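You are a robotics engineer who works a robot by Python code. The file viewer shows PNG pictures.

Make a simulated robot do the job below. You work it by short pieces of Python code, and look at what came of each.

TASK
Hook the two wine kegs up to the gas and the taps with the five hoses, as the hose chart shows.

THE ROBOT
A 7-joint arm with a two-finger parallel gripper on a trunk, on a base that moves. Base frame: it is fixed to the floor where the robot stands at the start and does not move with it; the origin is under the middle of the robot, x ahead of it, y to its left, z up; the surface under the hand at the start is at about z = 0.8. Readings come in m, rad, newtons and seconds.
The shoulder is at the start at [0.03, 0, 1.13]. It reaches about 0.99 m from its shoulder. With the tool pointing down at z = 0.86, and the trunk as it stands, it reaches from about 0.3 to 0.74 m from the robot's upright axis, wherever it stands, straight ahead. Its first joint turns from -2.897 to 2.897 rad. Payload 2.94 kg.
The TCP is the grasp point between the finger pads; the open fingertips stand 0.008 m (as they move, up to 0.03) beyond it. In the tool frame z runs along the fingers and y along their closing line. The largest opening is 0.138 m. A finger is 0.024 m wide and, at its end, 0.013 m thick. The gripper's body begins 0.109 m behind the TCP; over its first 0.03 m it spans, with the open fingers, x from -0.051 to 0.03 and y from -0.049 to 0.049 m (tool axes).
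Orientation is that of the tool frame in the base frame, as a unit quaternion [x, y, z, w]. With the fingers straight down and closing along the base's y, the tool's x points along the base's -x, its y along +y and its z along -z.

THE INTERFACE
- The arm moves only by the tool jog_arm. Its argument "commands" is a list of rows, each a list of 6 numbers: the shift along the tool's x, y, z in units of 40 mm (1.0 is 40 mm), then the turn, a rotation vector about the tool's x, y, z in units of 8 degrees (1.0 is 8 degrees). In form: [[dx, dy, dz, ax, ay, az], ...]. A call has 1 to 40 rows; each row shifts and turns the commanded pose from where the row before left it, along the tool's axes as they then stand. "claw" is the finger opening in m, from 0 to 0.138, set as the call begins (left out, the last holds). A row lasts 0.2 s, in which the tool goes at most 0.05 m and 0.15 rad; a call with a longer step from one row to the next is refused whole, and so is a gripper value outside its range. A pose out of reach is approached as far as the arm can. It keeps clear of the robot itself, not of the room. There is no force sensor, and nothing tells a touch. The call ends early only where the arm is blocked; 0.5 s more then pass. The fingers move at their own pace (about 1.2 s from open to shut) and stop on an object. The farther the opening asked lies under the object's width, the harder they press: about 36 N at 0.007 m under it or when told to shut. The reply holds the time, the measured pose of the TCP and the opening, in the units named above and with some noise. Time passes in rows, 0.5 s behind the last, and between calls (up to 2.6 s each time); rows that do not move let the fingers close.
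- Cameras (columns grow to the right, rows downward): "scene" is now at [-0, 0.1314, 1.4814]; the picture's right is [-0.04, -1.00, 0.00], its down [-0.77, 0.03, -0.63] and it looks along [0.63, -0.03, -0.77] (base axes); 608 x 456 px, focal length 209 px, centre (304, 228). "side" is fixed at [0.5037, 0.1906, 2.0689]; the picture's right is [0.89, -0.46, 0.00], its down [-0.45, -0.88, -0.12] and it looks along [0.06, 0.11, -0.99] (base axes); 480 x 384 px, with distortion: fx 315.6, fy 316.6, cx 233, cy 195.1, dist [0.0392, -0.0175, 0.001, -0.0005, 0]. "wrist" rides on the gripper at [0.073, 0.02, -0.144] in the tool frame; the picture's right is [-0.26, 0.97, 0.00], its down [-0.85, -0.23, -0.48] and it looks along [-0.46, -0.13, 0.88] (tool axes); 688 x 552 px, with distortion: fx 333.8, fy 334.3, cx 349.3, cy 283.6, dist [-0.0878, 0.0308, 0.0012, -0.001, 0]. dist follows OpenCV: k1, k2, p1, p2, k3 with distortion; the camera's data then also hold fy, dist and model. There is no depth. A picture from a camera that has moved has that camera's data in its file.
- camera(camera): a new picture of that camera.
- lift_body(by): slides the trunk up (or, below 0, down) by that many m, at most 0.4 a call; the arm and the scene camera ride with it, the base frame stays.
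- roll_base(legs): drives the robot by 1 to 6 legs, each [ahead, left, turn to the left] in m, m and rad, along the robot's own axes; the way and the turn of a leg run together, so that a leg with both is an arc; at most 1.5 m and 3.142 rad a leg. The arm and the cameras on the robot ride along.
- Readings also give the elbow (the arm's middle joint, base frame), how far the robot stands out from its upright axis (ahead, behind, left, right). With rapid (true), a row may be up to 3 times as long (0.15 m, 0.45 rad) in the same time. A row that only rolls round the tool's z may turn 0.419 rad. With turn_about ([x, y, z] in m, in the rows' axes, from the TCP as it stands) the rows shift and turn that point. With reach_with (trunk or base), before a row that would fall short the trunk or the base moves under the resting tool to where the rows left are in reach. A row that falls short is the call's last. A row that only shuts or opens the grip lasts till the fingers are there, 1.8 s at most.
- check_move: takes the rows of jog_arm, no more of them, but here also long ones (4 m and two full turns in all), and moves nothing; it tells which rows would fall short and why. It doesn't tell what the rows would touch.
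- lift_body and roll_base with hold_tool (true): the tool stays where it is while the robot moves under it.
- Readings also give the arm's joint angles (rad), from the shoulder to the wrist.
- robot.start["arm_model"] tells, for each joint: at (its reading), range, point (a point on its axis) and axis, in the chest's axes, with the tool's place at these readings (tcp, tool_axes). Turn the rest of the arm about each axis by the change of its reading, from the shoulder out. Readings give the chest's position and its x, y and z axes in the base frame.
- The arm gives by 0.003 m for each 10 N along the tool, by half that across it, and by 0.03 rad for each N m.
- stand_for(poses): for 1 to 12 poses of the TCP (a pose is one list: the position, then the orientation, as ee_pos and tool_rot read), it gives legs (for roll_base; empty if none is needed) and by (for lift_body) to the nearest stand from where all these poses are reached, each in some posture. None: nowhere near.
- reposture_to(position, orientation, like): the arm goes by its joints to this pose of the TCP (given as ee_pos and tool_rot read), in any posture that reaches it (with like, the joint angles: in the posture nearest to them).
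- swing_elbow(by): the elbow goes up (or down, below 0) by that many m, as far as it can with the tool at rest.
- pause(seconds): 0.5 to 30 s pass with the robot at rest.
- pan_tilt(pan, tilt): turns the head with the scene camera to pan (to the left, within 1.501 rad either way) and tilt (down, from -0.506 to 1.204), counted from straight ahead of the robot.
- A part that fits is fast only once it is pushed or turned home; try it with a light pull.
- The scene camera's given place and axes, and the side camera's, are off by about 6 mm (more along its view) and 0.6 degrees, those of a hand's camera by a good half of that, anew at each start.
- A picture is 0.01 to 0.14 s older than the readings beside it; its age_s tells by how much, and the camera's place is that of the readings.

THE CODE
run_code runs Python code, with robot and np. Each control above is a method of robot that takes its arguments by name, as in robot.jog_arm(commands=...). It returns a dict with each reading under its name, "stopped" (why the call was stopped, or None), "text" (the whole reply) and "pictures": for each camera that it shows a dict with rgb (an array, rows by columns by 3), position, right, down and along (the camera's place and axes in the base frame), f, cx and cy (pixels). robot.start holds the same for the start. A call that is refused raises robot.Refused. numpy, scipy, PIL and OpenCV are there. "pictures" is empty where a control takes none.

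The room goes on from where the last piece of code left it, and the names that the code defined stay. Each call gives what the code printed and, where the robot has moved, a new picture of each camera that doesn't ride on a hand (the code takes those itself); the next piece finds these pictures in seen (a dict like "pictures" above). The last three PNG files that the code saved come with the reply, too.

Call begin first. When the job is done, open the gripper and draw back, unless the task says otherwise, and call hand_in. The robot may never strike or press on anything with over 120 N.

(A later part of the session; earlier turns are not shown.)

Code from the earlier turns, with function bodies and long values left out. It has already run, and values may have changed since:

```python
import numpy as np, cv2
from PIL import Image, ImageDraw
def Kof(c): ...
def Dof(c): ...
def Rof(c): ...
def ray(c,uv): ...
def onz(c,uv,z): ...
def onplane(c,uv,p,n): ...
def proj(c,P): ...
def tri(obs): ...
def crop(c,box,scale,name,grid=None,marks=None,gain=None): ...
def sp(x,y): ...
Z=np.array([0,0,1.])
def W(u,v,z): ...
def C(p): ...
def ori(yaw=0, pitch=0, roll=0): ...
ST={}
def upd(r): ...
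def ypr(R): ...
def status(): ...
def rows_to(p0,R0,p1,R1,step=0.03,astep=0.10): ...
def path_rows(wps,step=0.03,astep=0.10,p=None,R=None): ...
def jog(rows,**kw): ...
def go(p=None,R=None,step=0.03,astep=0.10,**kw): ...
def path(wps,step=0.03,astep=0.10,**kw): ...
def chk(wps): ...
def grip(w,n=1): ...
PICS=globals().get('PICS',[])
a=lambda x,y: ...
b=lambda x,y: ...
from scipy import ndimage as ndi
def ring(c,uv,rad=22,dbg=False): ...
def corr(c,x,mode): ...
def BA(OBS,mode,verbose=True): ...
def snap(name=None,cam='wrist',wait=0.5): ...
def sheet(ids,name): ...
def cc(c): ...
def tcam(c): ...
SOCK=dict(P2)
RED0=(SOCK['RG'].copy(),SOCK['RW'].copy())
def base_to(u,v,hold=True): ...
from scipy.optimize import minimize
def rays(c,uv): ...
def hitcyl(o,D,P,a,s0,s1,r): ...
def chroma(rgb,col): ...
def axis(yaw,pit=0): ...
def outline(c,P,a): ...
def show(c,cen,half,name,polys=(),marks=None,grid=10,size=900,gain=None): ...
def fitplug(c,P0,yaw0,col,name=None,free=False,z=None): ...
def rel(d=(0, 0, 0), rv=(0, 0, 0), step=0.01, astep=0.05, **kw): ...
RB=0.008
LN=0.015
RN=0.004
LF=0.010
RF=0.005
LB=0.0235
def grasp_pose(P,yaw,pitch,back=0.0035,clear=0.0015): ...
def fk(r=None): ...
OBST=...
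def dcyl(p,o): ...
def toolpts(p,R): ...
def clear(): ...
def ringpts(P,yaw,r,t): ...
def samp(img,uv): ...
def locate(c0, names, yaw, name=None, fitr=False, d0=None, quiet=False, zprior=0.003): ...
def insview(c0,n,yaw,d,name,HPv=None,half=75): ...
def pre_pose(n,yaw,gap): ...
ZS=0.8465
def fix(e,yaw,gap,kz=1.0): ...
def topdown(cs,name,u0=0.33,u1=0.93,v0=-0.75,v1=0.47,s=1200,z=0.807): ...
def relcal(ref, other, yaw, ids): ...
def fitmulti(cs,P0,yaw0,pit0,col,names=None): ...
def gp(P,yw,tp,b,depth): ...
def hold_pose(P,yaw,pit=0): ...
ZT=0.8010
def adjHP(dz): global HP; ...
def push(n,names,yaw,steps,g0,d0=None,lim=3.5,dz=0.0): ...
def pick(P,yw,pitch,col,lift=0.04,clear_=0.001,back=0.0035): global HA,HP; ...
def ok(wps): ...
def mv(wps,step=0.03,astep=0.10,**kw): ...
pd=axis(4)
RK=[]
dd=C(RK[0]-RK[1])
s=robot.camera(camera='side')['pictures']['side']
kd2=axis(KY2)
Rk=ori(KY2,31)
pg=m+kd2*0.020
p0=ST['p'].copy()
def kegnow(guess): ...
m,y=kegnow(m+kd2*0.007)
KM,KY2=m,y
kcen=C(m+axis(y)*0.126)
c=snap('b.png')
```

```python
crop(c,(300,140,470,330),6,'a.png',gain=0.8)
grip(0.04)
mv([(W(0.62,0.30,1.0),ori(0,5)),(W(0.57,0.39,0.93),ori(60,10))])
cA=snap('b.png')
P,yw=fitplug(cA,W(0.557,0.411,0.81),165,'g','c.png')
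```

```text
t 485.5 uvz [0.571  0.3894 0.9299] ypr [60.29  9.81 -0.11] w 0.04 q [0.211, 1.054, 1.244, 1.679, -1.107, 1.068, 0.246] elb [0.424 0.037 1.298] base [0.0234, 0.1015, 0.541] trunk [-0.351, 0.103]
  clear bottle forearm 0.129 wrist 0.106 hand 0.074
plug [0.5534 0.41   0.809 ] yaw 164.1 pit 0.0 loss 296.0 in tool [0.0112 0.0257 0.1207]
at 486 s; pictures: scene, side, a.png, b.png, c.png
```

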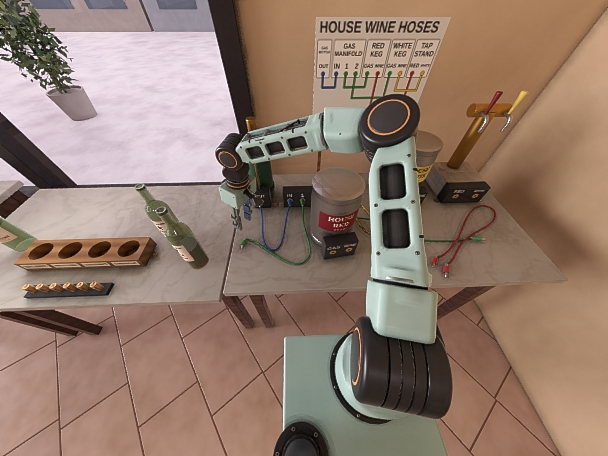

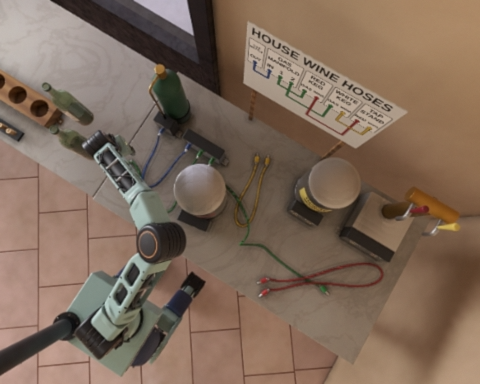

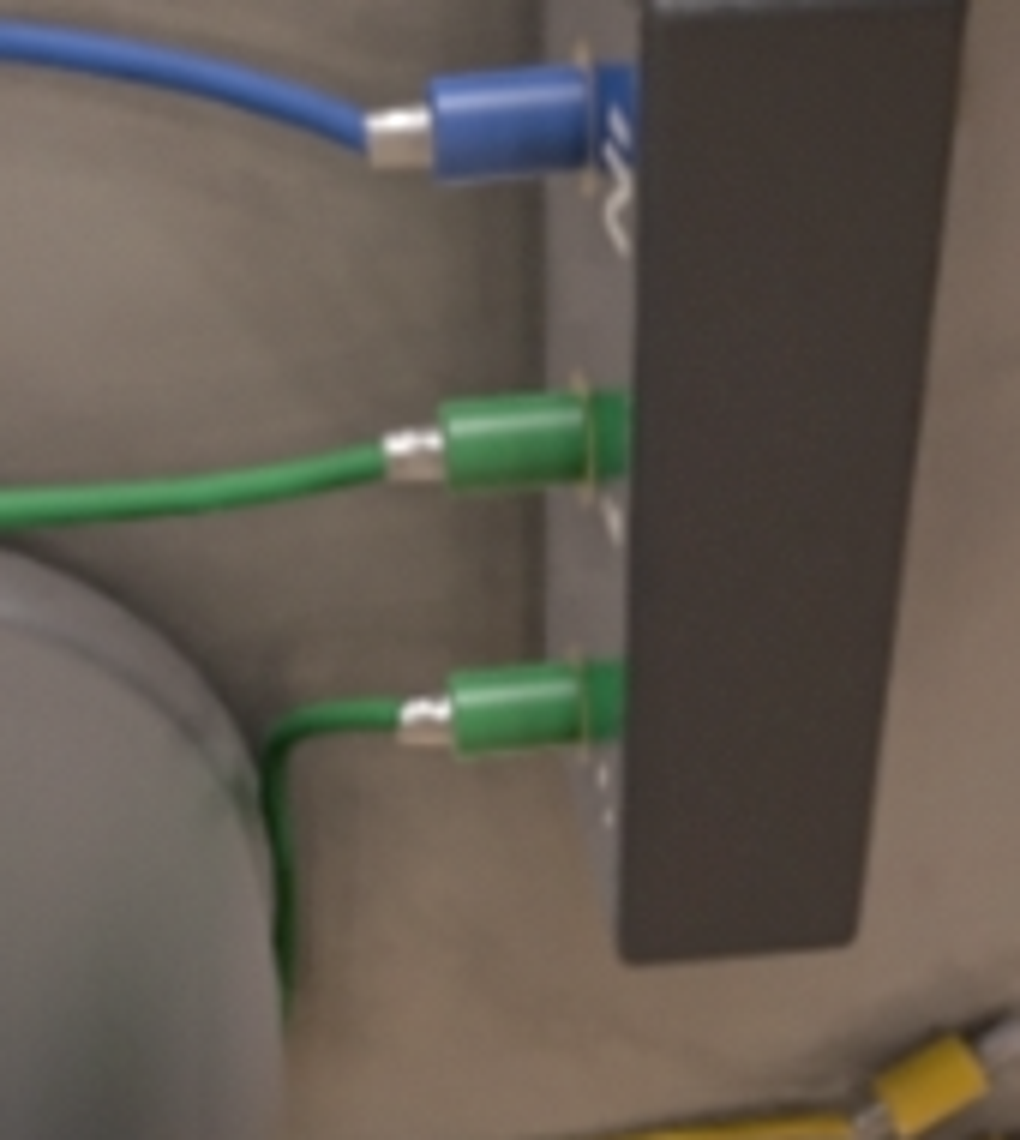

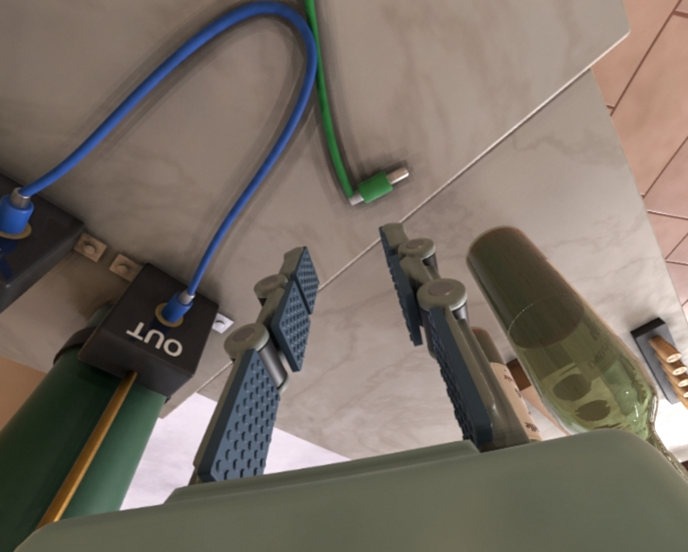

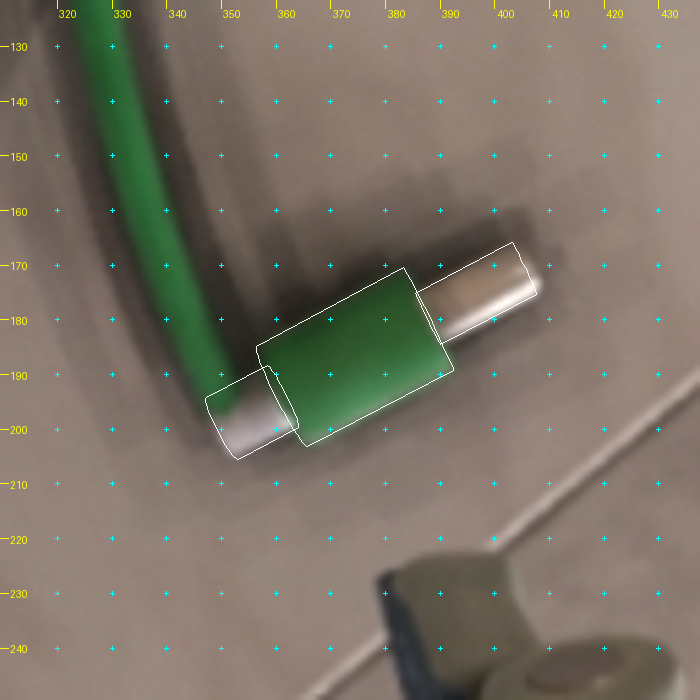

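```python
OBST['bottle']=[0.515,0.565,0.04,1.12]
mv([(W(0.555,0.40,0.93),ori(-16,0))])
base_to(-0.10,0.14)
R=ori(yw-180,0); pg=P+axis(yw)*0.004; pg[2]=ZT+0.002+0.028
mv([(pg+Z*0.035,R)],claw=0.028)
c=snap(); P,yw=fitplug(c,P,yw,'g','a.png')
R=ori(yw-180,0); pg=P+axis(yw)*0.004; pg[2]=ZT+0.002+0.028
go(pg,R,step=0.008); status(); c=snap(); show(c,(345,265),70,'b.png',gain=0.8)
grip(0.0,2); status()
rel(Z*0.03); c=snap(); show(c,(345,265),70,'c.png',gain=0.8)
```

```text
t 489.2 uvz [0.5547 0.3992 0.9311] ypr [-16.27  -0.13  -0.1 ] w 0.04 q [-0.012, 0.949, 1.011, 1.532, -0.853, 1.15, 1.47] elb [0.408 0.108 1.326] base [0.0234, 0.1015, 0.541] trunk [-0.351, 0.103]
  clear bottle forearm 0.099 wrist 0.080 hand 0.064
t 493.6 uvz [0.5543 0.3995 0.9307] ypr [-15.92   0.02   0.11] w 0.04 q [-0.079, 1.211, 0.941, 0.826, -0.873, 1.401, 0.991] elb [0.274 0.191 1.241] base [-0.1596, 0.0664, 0.542] trunk [-0.352, 0.101]
base uv [-0.1004  0.1407  0.    ] [0.703, 0.283, 0.326, 0.283]
t 494.7 uvz [0.5501 0.4122 0.8653] ypr [-15.92  -0.     0.  ] w 0.0279 q [-0.103, 1.29, 0.887, 0.848, -0.885, 1.295, 1.019] elb [0.279 0.199 1.211] base [-0.1597, 0.0664, 0.542] trunk [-0.352, 0.101]
  clear bottle forearm 0.064 wrist 0.067 hand 0.054
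plug [0.5543 0.4102 0.809 ] yaw 164.2 pit 0.0 loss 229.4 in tool [-0.0044 -0.0008  0.0568]
t 496.5 uvz [0.5482 0.4118 0.8319] ypr [-15.92   0.02   0.11] w 0.0279 q [-0.106, 1.33, 0.86, 0.859, -0.89, 1.239, 1.023] elb [0.281 0.2   1.194] base [-0.1597, 0.0664, 0.542] trunk [-0.352, 0.101]
t 498.0 uvz [0.5484 0.4117 0.832 ] ypr [-15.92   0.02   0.11] w 0.0158 q [-0.105, 1.33, 0.86, 0.859, -0.89, 1.239, 1.025] elb [0.281 0.198 1.196] base [-0.1597, 0.0664, 0.542] trunk [-0.352, 0.101]
at 500 s; pictures: scene, side, a.png, b.png, c.png
```

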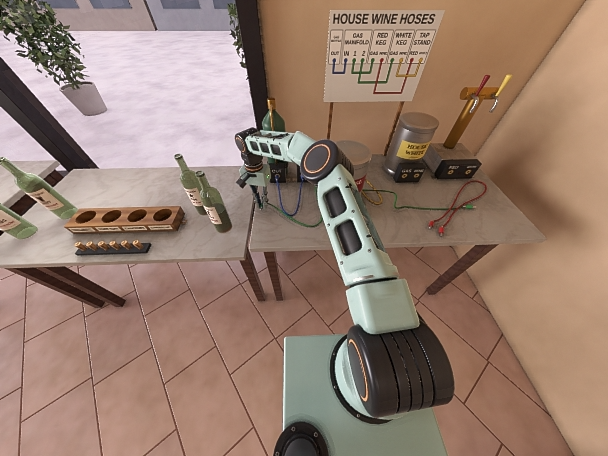

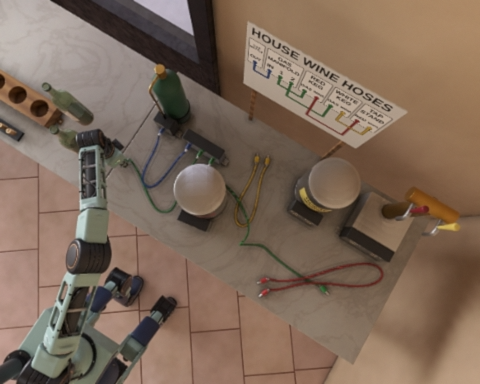

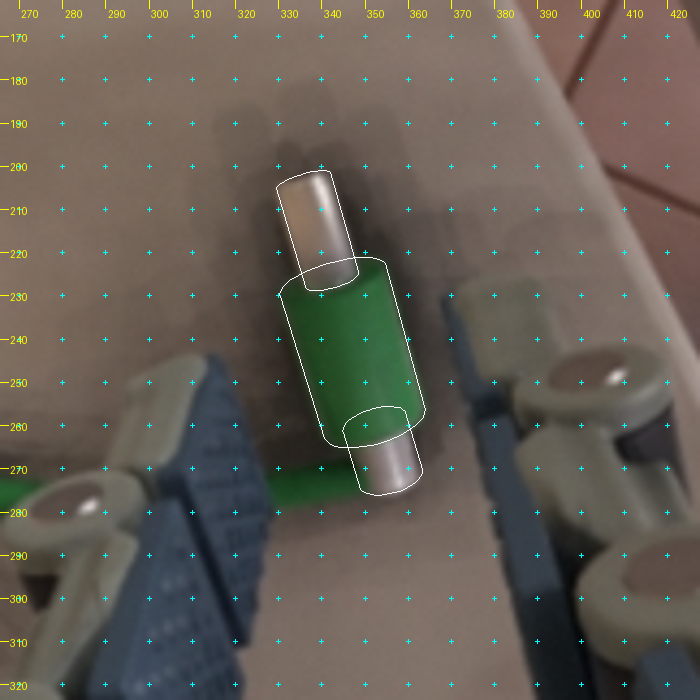

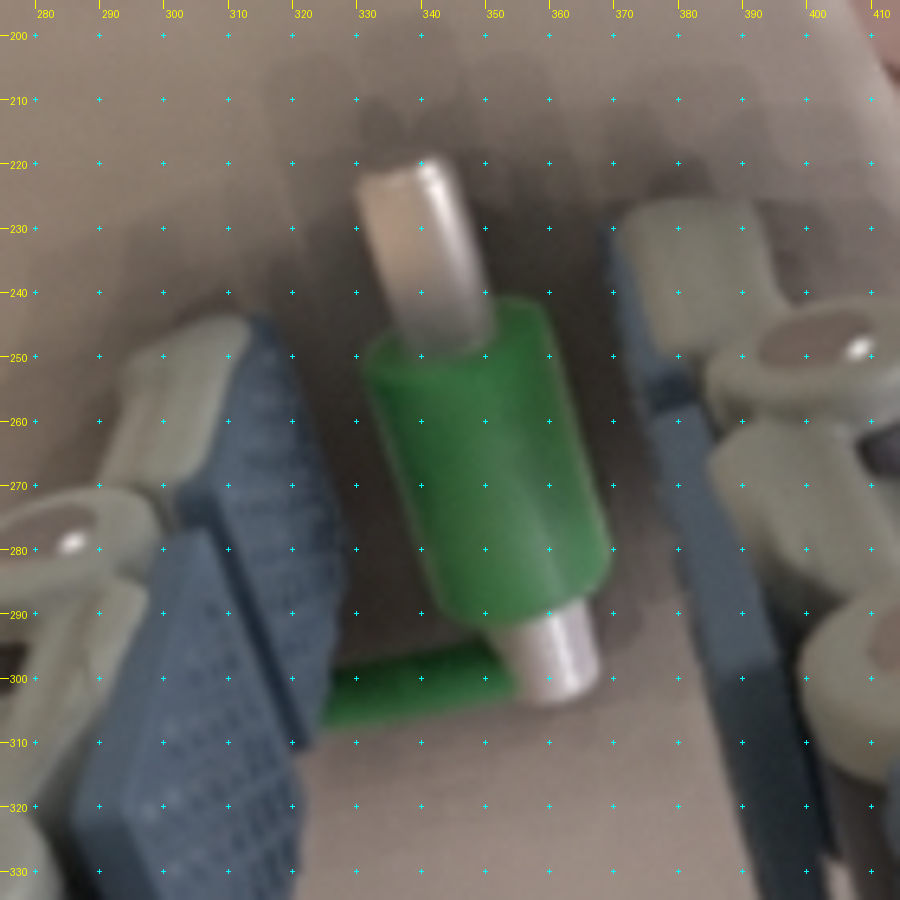

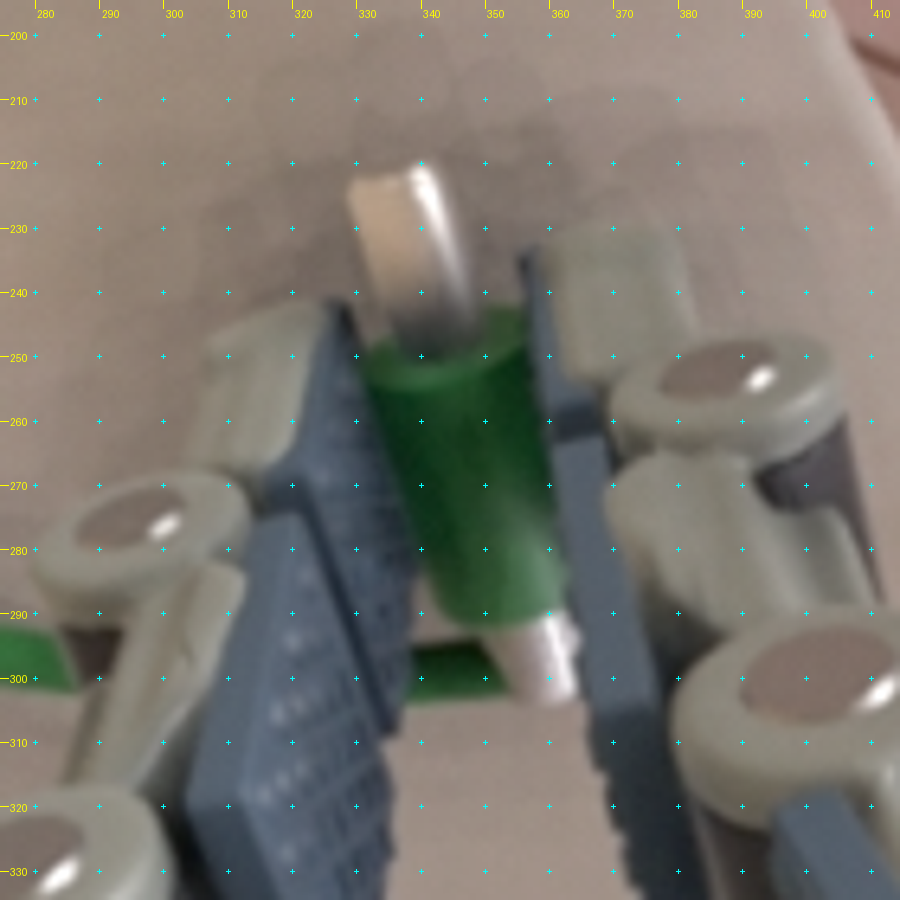

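```python
mv([(W(0.50,0.375,0.865),ori(-16,0)),(W(0.39,0.36,0.865),ori(-25,0)),(W(0.27,0.29,0.865),ori(-20,0)),(W(0.225,0.17,0.865),ori(0,0))],step=0.015)
c=snap('a.png')
s=robot.camera(camera='side')['pictures']['side']; crop(s,(90,110,290,290),6,'b.png')
```

```text
t 506.4 uvz [0.2252 0.171  0.8667] ypr [ 0.15 -0.24 -0.41] w 0.0158 q [0.831, 0.623, 1.052, 2.475, -1.073, 0.623, 1.096] elb [ 0.104 -0.008  1.417] base [-0.1597, 0.0664, 0.542] trunk [-0.352, 0.101]
at 507 s; pictures: scene, side, a.png, b.png
```

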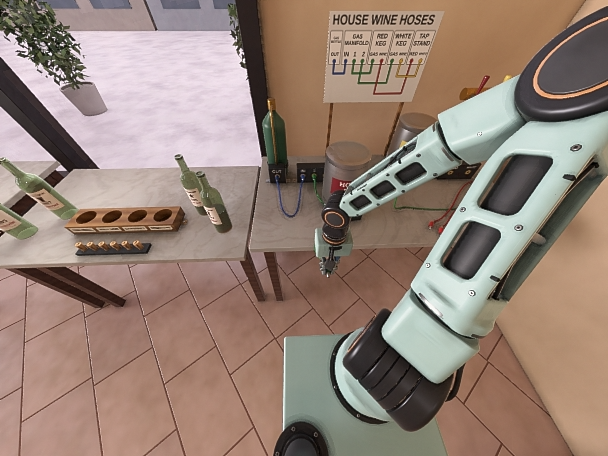

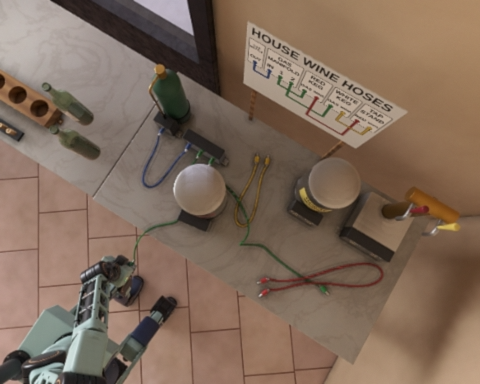

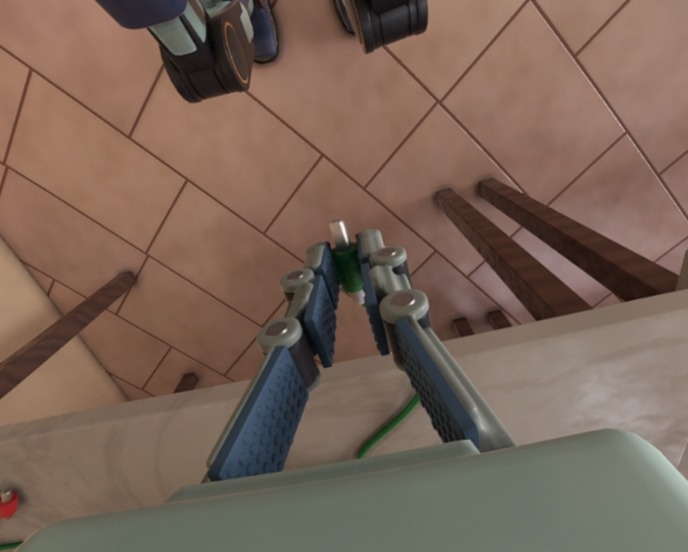

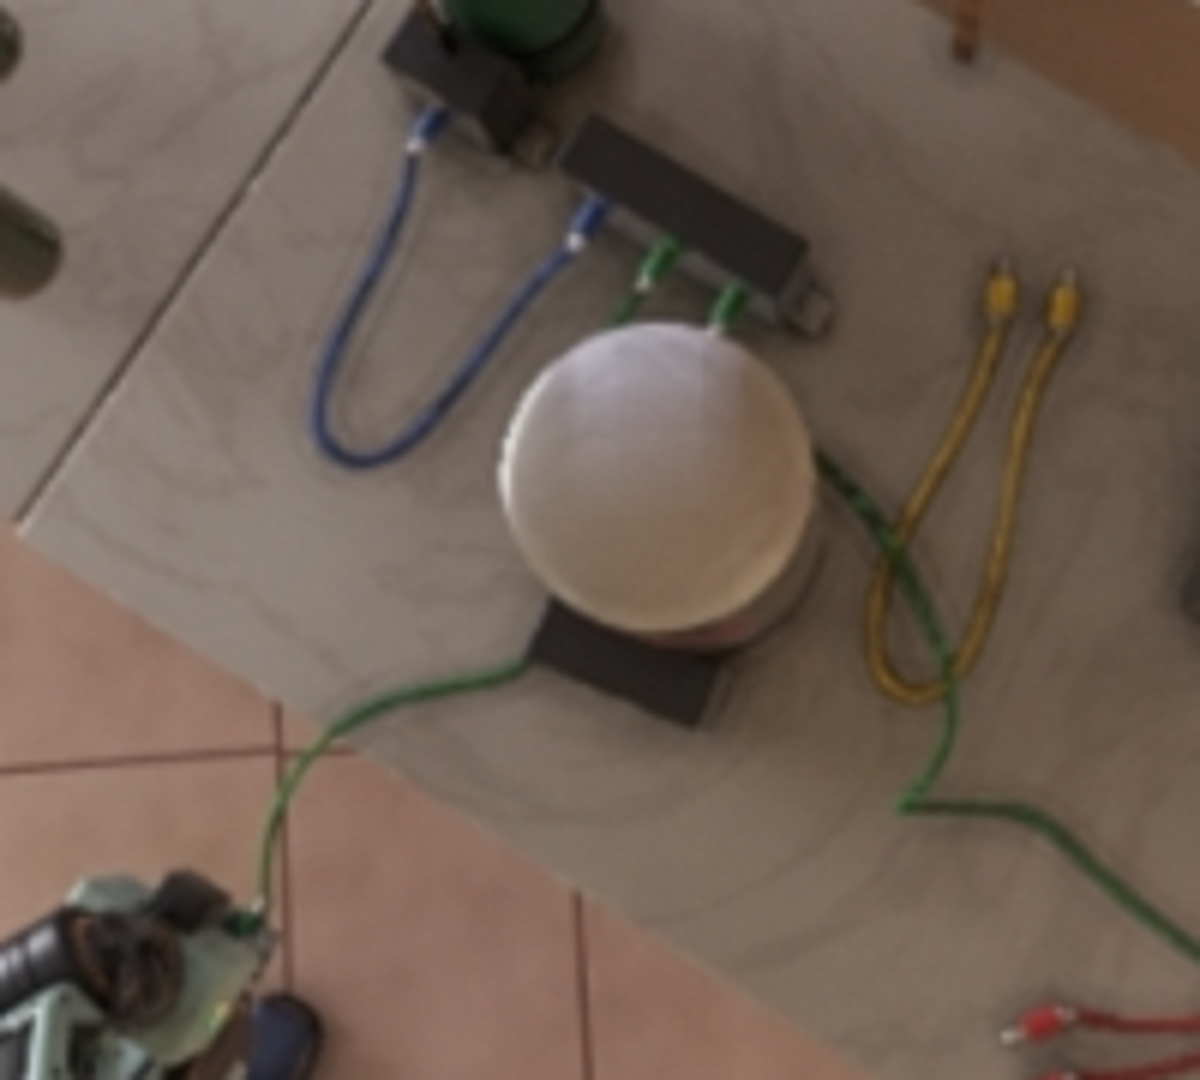

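```python
mv([(W(0.255,0.07,0.865),ori(45,0)),(W(0.32,0.0,0.865),ori(75,0)),(W(0.385,-0.04,0.86),ori(92,0))],step=0.015)
c=snap('a.png')
s=robot.camera(camera='scene')['pictures']['scene']; crop(s,(270,130,450,290),6,'b.png')
```

```text
t 511.5 uvz [ 0.387  -0.0404  0.8612] ypr [91.89  0.05  0.16] w 0.0158 q [1.162, 1.105, 1.157, 1.815, -1.166, 1.098, -1.162] elb [ 0.087 -0.148  1.281] base [-0.1597, 0.0664, 0.542] trunk [-0.352, 0.101]
at 512 s; pictures: scene, side, a.png, b.png
```

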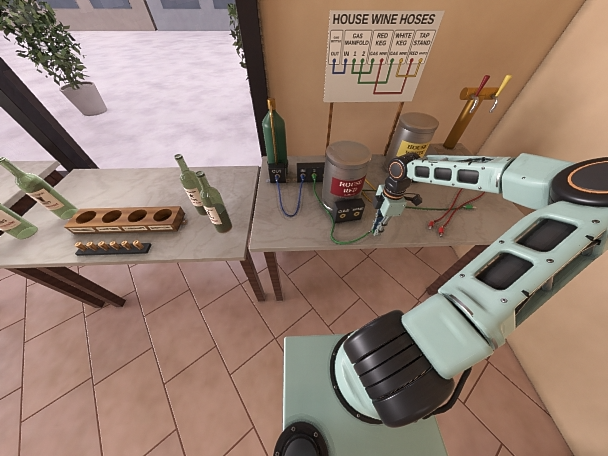

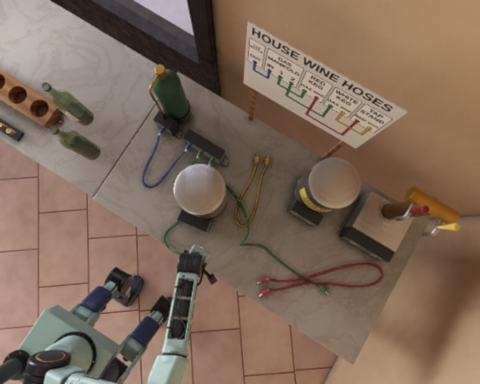

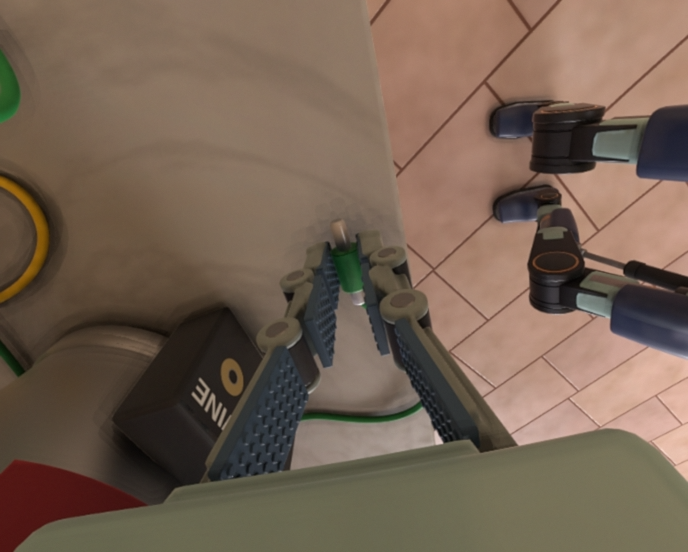

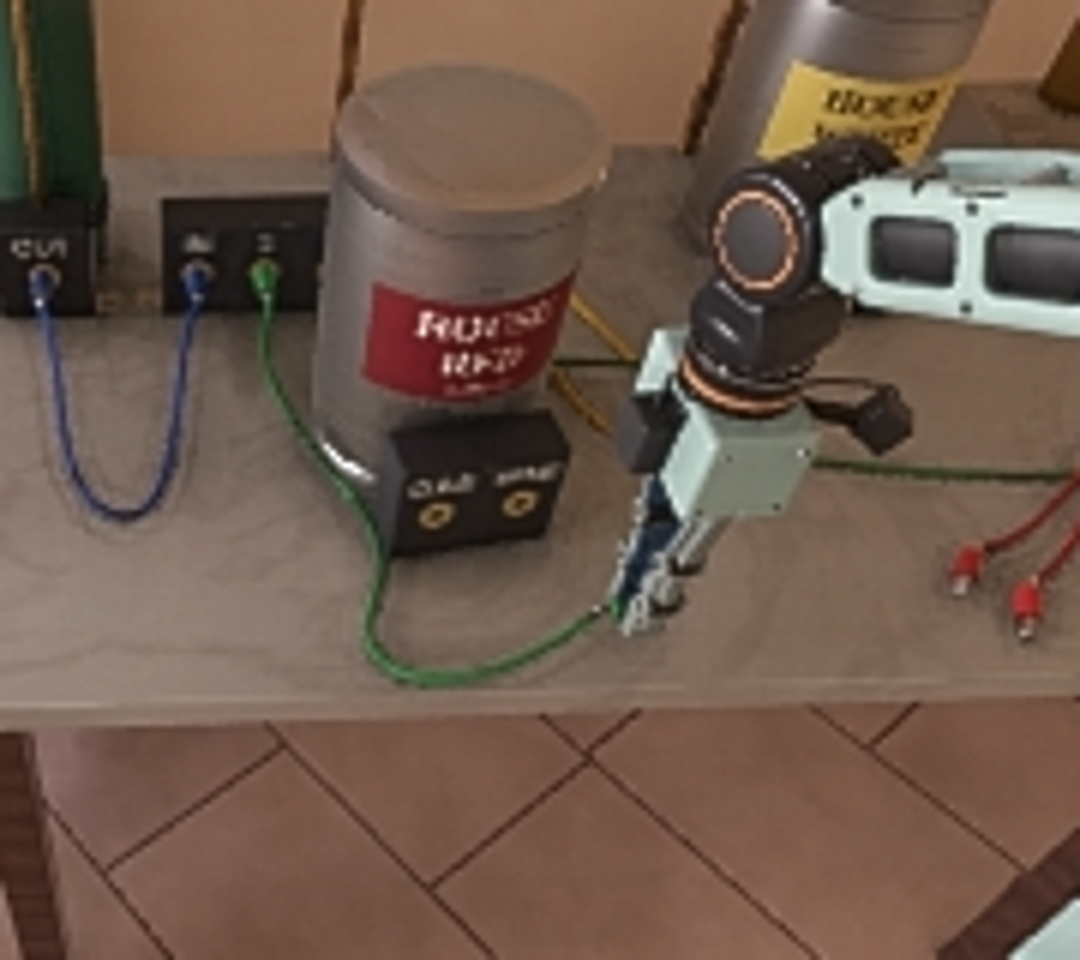

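```python
mv([(W(0.415,-0.05,0.85),ori(115,0)),(W(0.415,-0.05,0.8322),ori(115,0))],step=0.008)
grip(0.022,3); c=snap('a.png'); 
grip(0.032,2)
rel(Z*0.04,step=0.01); cA=snap('b.png')
P,yw=fitplug(cA,W(0.413,-0.046,0.81),-65,'g','c.png')
```

```text
t 513.9 uvz [ 0.416  -0.049   0.8319] ypr [115.22  -0.01  -0.36] w 0.0158 q [1.114, 1.229, 1.155, 1.698, -1.25, 1.131, -1.583] elb [ 0.105 -0.156  1.24 ] base [-0.1597, 0.0664, 0.542] trunk [-0.352, 0.101]
  clear redkeg forearm 0.079 wrist 0.079 hand 0.076
plug [ 0.3744 -0.0118  0.809 ] yaw -41.7 pit 0.0 loss 558.9 in tool [-0.0517  0.0207  0.0629]
at 519 s; pictures: scene, side, a.png, b.png, c.png
```

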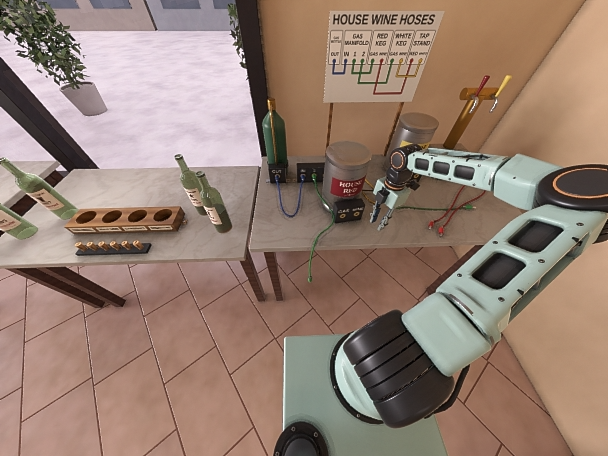

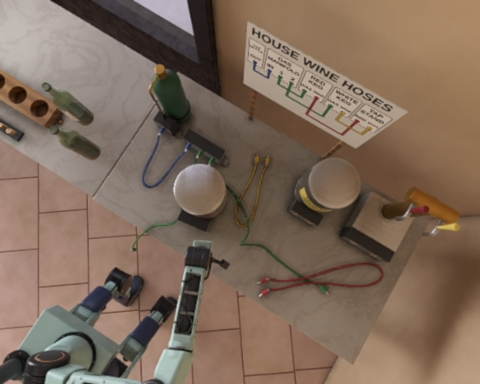

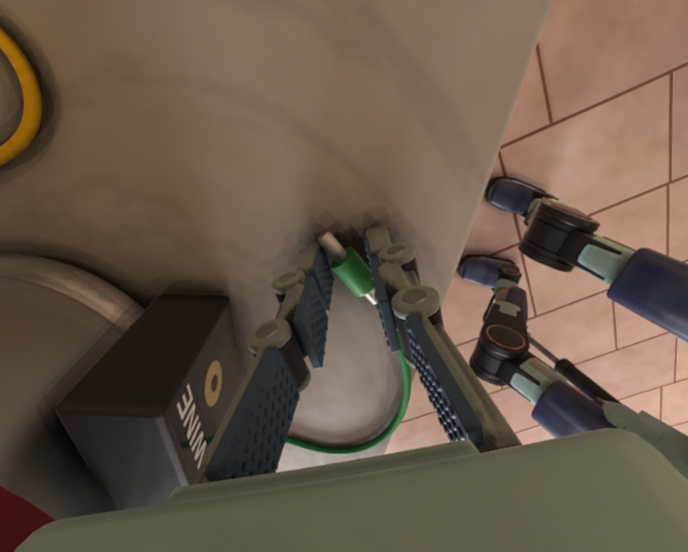

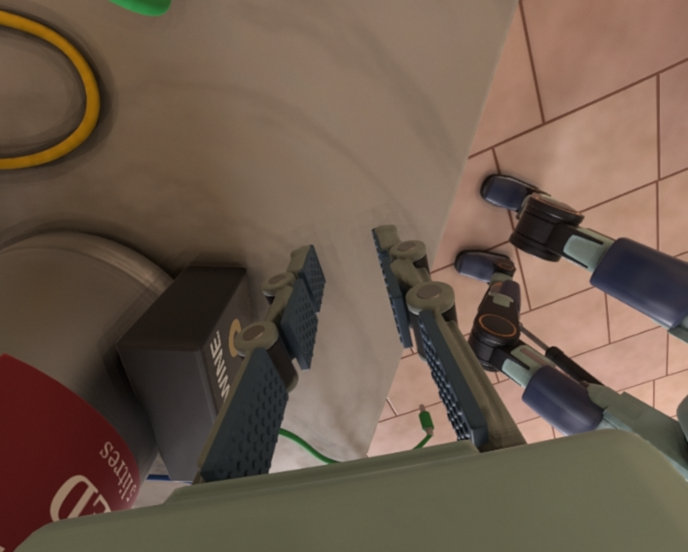

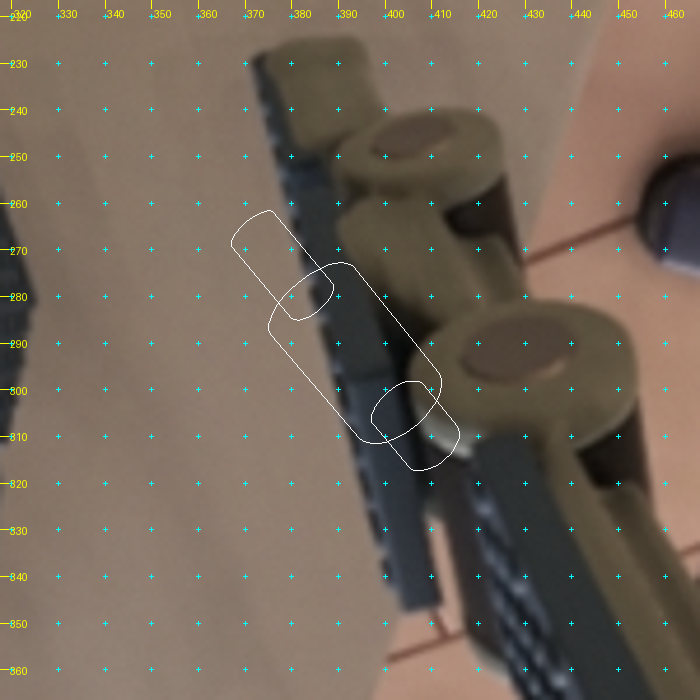

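```python
P,e=tri([(seen['scene'],(309,279)),(seen['side'],(134,247)),(cc(cA),(426,420))]); print(C(P),e)
mv([(W(0.38,-0.03,0.93),ori(100,0)),(W(0.28,0.10,0.90),ori(80,10))],claw=0.08)
cA=snap('a.png',wait=2.0)
mv([(W(0.28,0.22,0.88),ori(0,0))])
cB=snap('b.png')
```

```text
[0.2645 0.2278 0.7162] [array([1.4, 0.8]), array([-0.9,  0.3]), array([-4.7,  1.1])]
t 521.4 uvz [0.2811 0.1004 0.9018] ypr [80.    9.7  -0.23] w 0.0798 q [1.314, 0.909, 1.34, 2.299, -1.028, 0.862, -0.705] elb [ 0.032 -0.131  1.345] base [-0.1597, 0.0663, 0.542] trunk [-0.352, 0.101]
t 527.6 uvz [0.2797 0.2212 0.8784] ypr [-0.21 -0.31 -0.27] w 0.0798 q [0.578, 0.625, 0.942, 2.279, -0.873, 0.668, 1.009] elb [0.136 0.038 1.412] base [-0.1597, 0.0664, 0.542] trunk [-0.352, 0.101]
at 529 s; pictures: scene, side, a.png, b.png
```

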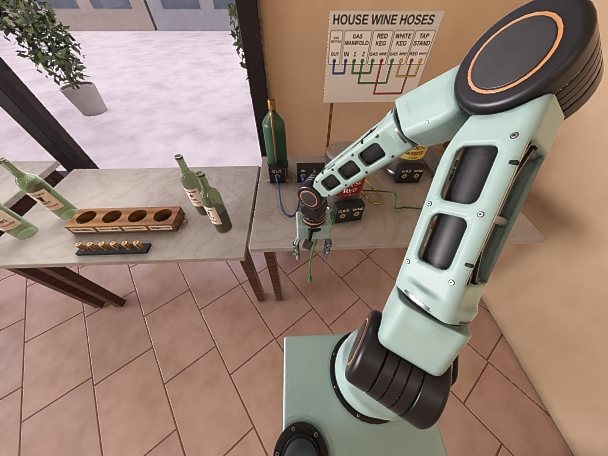

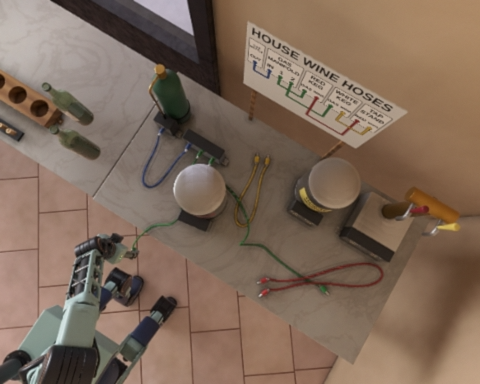

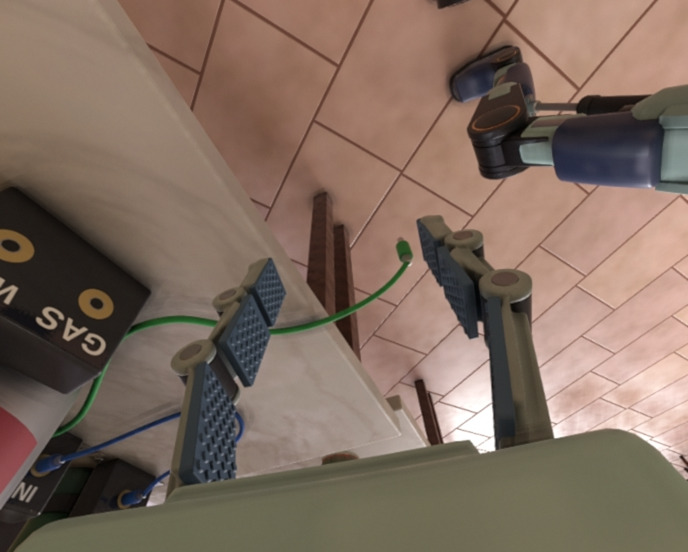

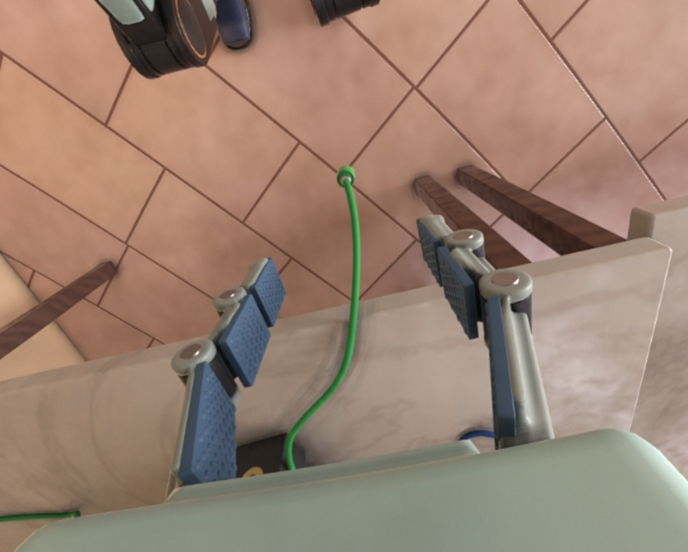

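```python
P0,e=tri([(cc(cA),(404,250)),(cc(cB),(346,176))]); print(C(P0),e)
base_to(-0.22,0.02)
Rh=ori(-120,-65)
wp=[(P0+Z*0.15-axis(60)*0.04,ori(-60,-10)),(P0+Z*0.11-axis(60)*0.08,ori(-120,-35)),(P0-Rh[:,2]*0.09,Rh)]
chk(wp)
print([C(w[0]) for w in wp])
```

```text
[0.2599 0.2254 0.7157] [array([-1. ,  0.7]), array([-0.7, -1.5])]
t 533.4 uvz [0.2797 0.2209 0.8775] ypr [-0.21 -0.36 -0.02] w 0.0798 q [0.204, 0.895, 0.88, 1.742, -0.843, 0.935, 1.021] elb [ 0.104 -0.017  1.34 ] base [-0.1968, -0.1, 0.542] trunk [-0.352, 0.101]
base uv [-0.2199  0.0191  0.    ] [0.547, 0.283, 0.283, 0.283]
every row is in reach
[array([0.2399, 0.1907, 0.8657]), array([0.2199, 0.1561, 0.8257]), array([0.2191, 0.1547, 0.7537])]
at 534 s; pictures: scene, side
```

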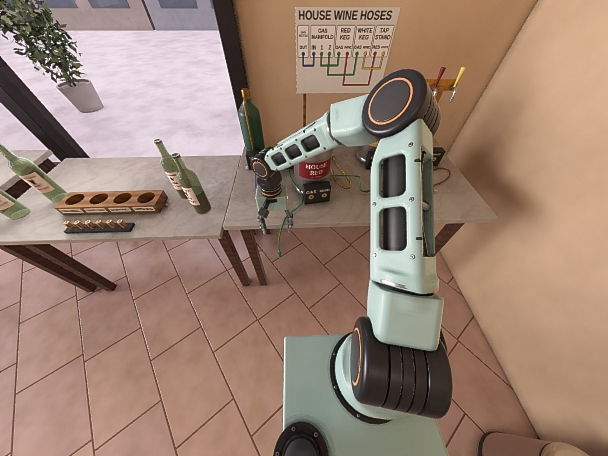

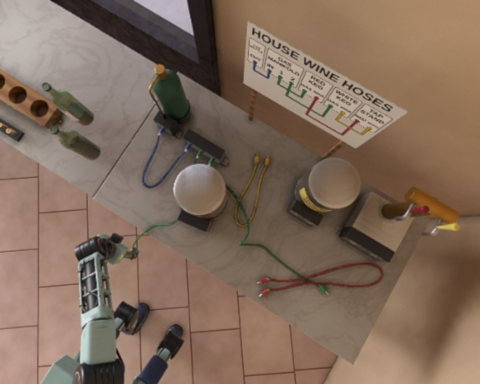

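```python
mv(wp[:2],claw=0.05); cA=snap('a.png',wait=1.0)
mv(wp[2:]); cB=snap('b.png',wait=1.0)
```

```text
t 539.4 uvz [0.2188 0.155  0.8269] ypr [-119.54  -35.07    0.07] w 0.0502 q [0.689, 0.88, 0.757, 2.337, -0.185, -0.12, 2.054] elb [ 0.05  -0.15   1.341] base [-0.1969, -0.1, 0.544] trunk [-0.352, 0.101]
t 542.4 uvz [0.2199 0.1527 0.7532] ypr [-119.96  -65.04    0.28] w 0.0502 q [1.326, 1.78, 0.852, 2.155, -0.794, 0.009, 1.733] elb [-0.082 -0.314  1.038] base [-0.1969, -0.1, 0.544] trunk [-0.352, 0.101]
at 544 s; pictures: scene, side, a.png, b.png
```

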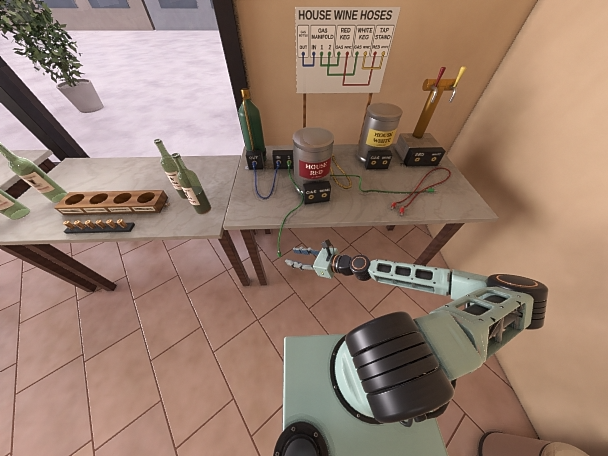

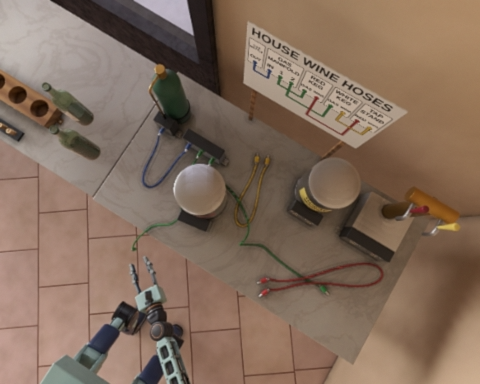

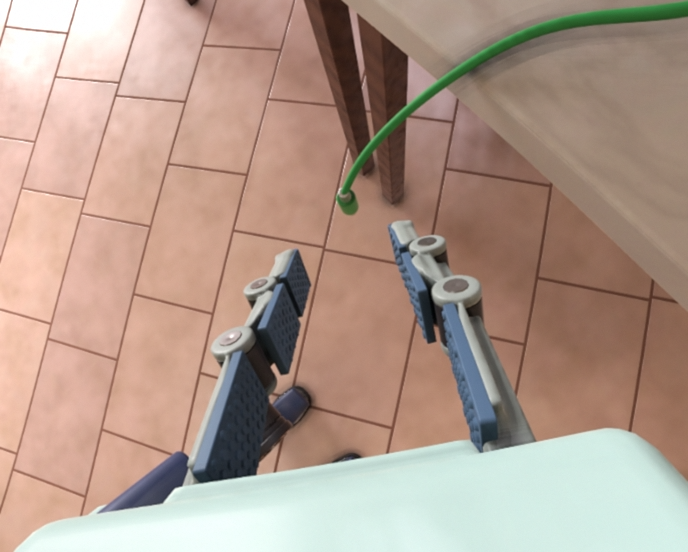

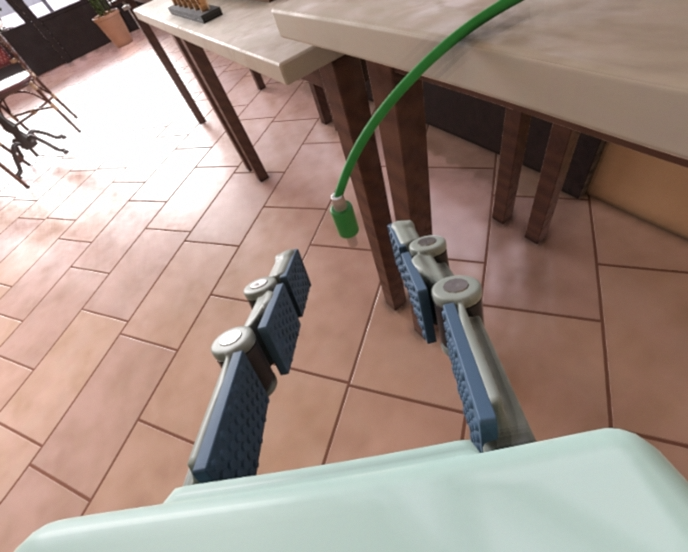

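```python
def fitfree(cs,P0,a0,col,name=None,shifts=True):
    P0=np.array(P0,float); a0=np.array(a0,float)/np.linalg.norm(a0); off=np.zeros((len(cs),2))
    def prep(c0,P0,a0,o2,it):
        c=cc(c0); c['cx']+=o2[0]; c['cy']+=o2[1]
        uv=proj(c,P0); dist=np.linalg.norm(P0-c['position']); h=int(0.022/dist*334)+4
        x0,y0=int(uv[0])-h,int(uv[1])-h
        im=np.array(Image.fromarray(c['rgb']).crop((x0,y0,x0+2*h,y0+2*h)))
        k=3; gx,gy=np.meshgrid(x0+(np.arange(2*h*k)+.5)/k-.5,y0+(np.arange(2*h*k)+.5)/k-.5)
        D=rays(c,np.c_[gx.ravel(),gy.ravel()]); o=np.array(c['position'])
        body=(hitcyl(o,D,P0,a0,-LB/2,LB/2,RB)<np.inf).reshape(2*h,k,2*h,k).mean((1,3))>0.5
        wt=ndi.binary_dilation(body,iterations=5 if it==0 else 3)
        s=chroma(im,col); bg=np.median(s[~wt]); fg=np.percentile(s[body],60)
        return (o,D,h,k,np.clip(((s-bg)/(fg-bg)-0.2)/0.6,0,1),wt,c)
    def loss(dt,P,a):
        o,D,h,k,m,wt,c=dt
        tb=hitcyl(o,D,P,a,-LB/2,LB/2,RB);tn=hitcyl(o,D,P,a,LB/2,LB/2+LN,RN);tf=hitcyl(o,D,P,a,-LB/2-LF,-LB/2,RF)
        M=((tb<np.inf)&(tb<=tn)&(tb<=tf)).reshape(2*h,k,2*h,k).mean((1,3))
        return (((ndi.gaussian_filter(M,0.7)-m)**2)*wt).sum()
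    for it in range(3):
        data=[prep(c0,P0,a0,off[i],it) for i,c0 in enumerate(cs)]
        e1=np.cross(a0,[0.8,0.1,0.3]);e1/=np.linalg.norm(e1);e2=np.cross(a0,e1)
        def un(x):
            a=a0+(e1*x[3]+e2*x[4])*0.05; return P0+x[:3]*1e-3,a/np.linalg.norm(a)
        r=minimize(lambda x:sum(loss(dt,*un(x)) for dt in data),np.zeros(5),method='Nelder-Mead',options=dict(initial_simplex=np.r_[np.zeros((1,5)),np.eye(5)*(2 if it==0 else 1)],xatol=0.04,fatol=0.02,maxfev=500))
        P0,a0=un(r.x)
        if shifts and it==1:
            for i,dt in enumerate(data):
                c=dt[-1]; Rc=Rof(c)
                rr=minimize(lambda x:loss(dt,P0+Rc[:,:2]@x*1e-3,a0),np.zeros(2),method='Nelder-Mead',options=dict(initial_simplex=np.r_[np.zeros((1,2)),np.eye(2)],xatol=0.03,fatol=0.02))
                off[i]+=proj(c,P0+Rc[:,:2]@rr.x*1e-3)-proj(c,P0)
    print('plug',C(P0),'axis',C(a0),'loss %.1f'%r.fun,'off',off.round(1).tolist())
    if name:
        ims=[show(dt[-1],proj(dt[-1],P0),40,None,outline(dt[-1],P0,a0),size=450,gain=0.8) for dt in data]
        M=Image.new('RGB',(450*len(ims),450))
        for i,im in enumerate(ims): M.paste(im,(450*i,0))
        M.save(name)
    return P0,a0
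cs=PICS[-4:]
P0,e=tri([(cc(cs[0]),(404,250)),(cc(cs[1]),(346,176)),(cc(cs[2]),(347,203)),(cc(cs[3]),(345,221))]); print(C(P0),e)
P,a=fitfree(cs,P0,W(-0.1,-0.2,-1),'g','a.png')
```

```text
[0.2595 0.2255 0.713 ] [array([-1. , -0.6]), array([-0.7, -2.6]), array([ 1. , -1.4]), array([-0.8, -1.2])]
plug [0.2599 0.2263 0.7142] axis [ 0.0131  0.0101 -0.9999] loss 270.5 off [[1.2, 1.6], [-0.3, 2.5], [-1.2, -0.3], [0.5, 0.6]]
at 544 s; pictures: a.png
```

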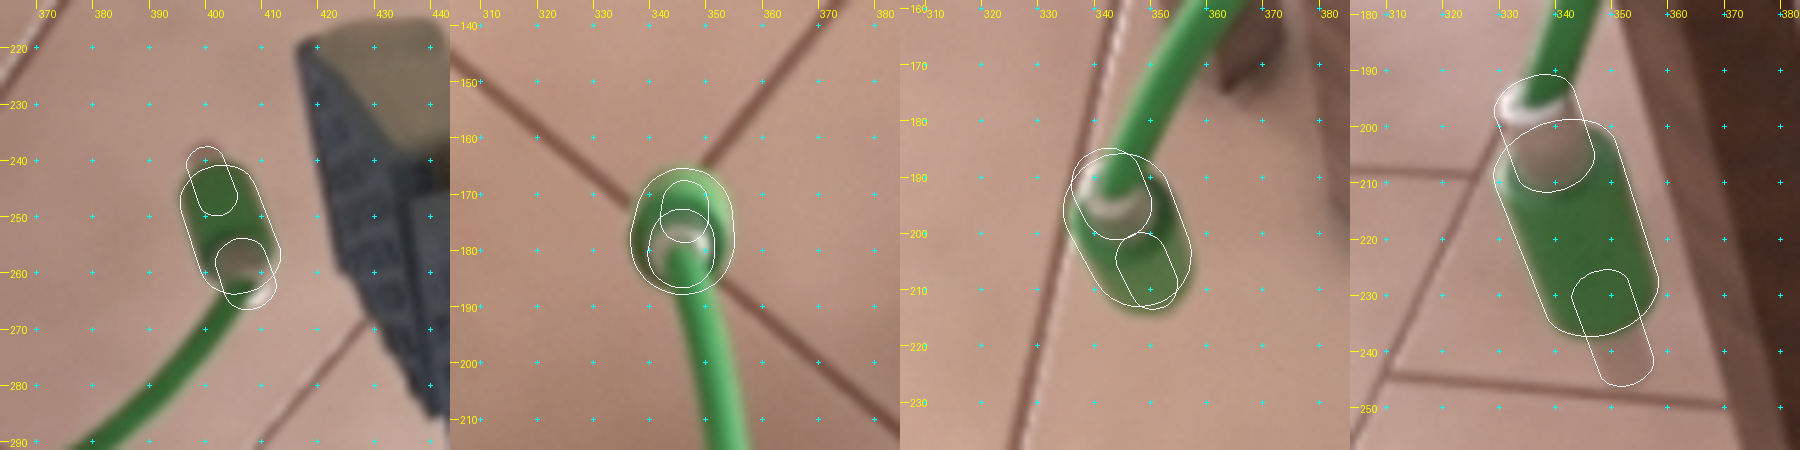

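```python
Rh=ori(-120,-78); HPt=np.array([-0.0045,0.0003,0.018])
pg=P-Rh@HPt
mv([(pg-Rh[:,2]*0.04,Rh)],step=0.012); c1=snap(wait=1.0)
P,a=fitfree(cs[1:]+[c1],P,a,'g')
pg=P-Rh@HPt
go(pg,Rh,step=0.008); status(); c2=snap(wait=1.0)
P,a=fitfree(cs[1:]+[c1,c2],P,a,'g','a.png'); print(c2['R'].T@(P-c2['p']),c2['R'].T@a)
show(c2,(345,265),70,'b.png',outline(tcam(c2),HPt,Rh.T@-Z),gain=0.8)
```

```text
t 545.3 uvz [0.2322 0.18   0.732 ] ypr [-120.29  -77.94   -0.05] w 0.0502 q [1.408, 2.054, 0.827, 1.963, 0.077, 0.222, 0.661] elb [-0.121 -0.282  0.946] base [-0.1969, -0.1, 0.542] trunk [-0.352, 0.101]
plug [0.2604 0.2261 0.7146] axis [ 0.0119  0.0061 -0.9999] loss 270.9 off [[-0.1, 2.0], [-1.8, 0.1], [-0.1, 1.2], [0.6, -0.9]]
t 547.9 uvz [0.2517 0.2128 0.7238] ypr [-119.91  -78.24   -0.26] w 0.0502 q [1.248, 2.059, 0.845, 1.89, 0.531, 0.223, 0.264] elb [-0.069 -0.263  0.945] base [-0.1969, -0.1, 0.542] trunk [-0.352, 0.101]
plug [0.26   0.2262 0.7153] axis [ 0.0071 -0.0068 -1.    ] loss 344.9 off [[-0.0, 2.2], [-1.4, -0.1], [0.7, 1.7], [1.6, -0.1], [-1.4, -0.6]]
[-0.0051  0.0007  0.0173] [-0.979   0.0143  0.2034]
at 549 s; pictures: scene, side, b.png
```

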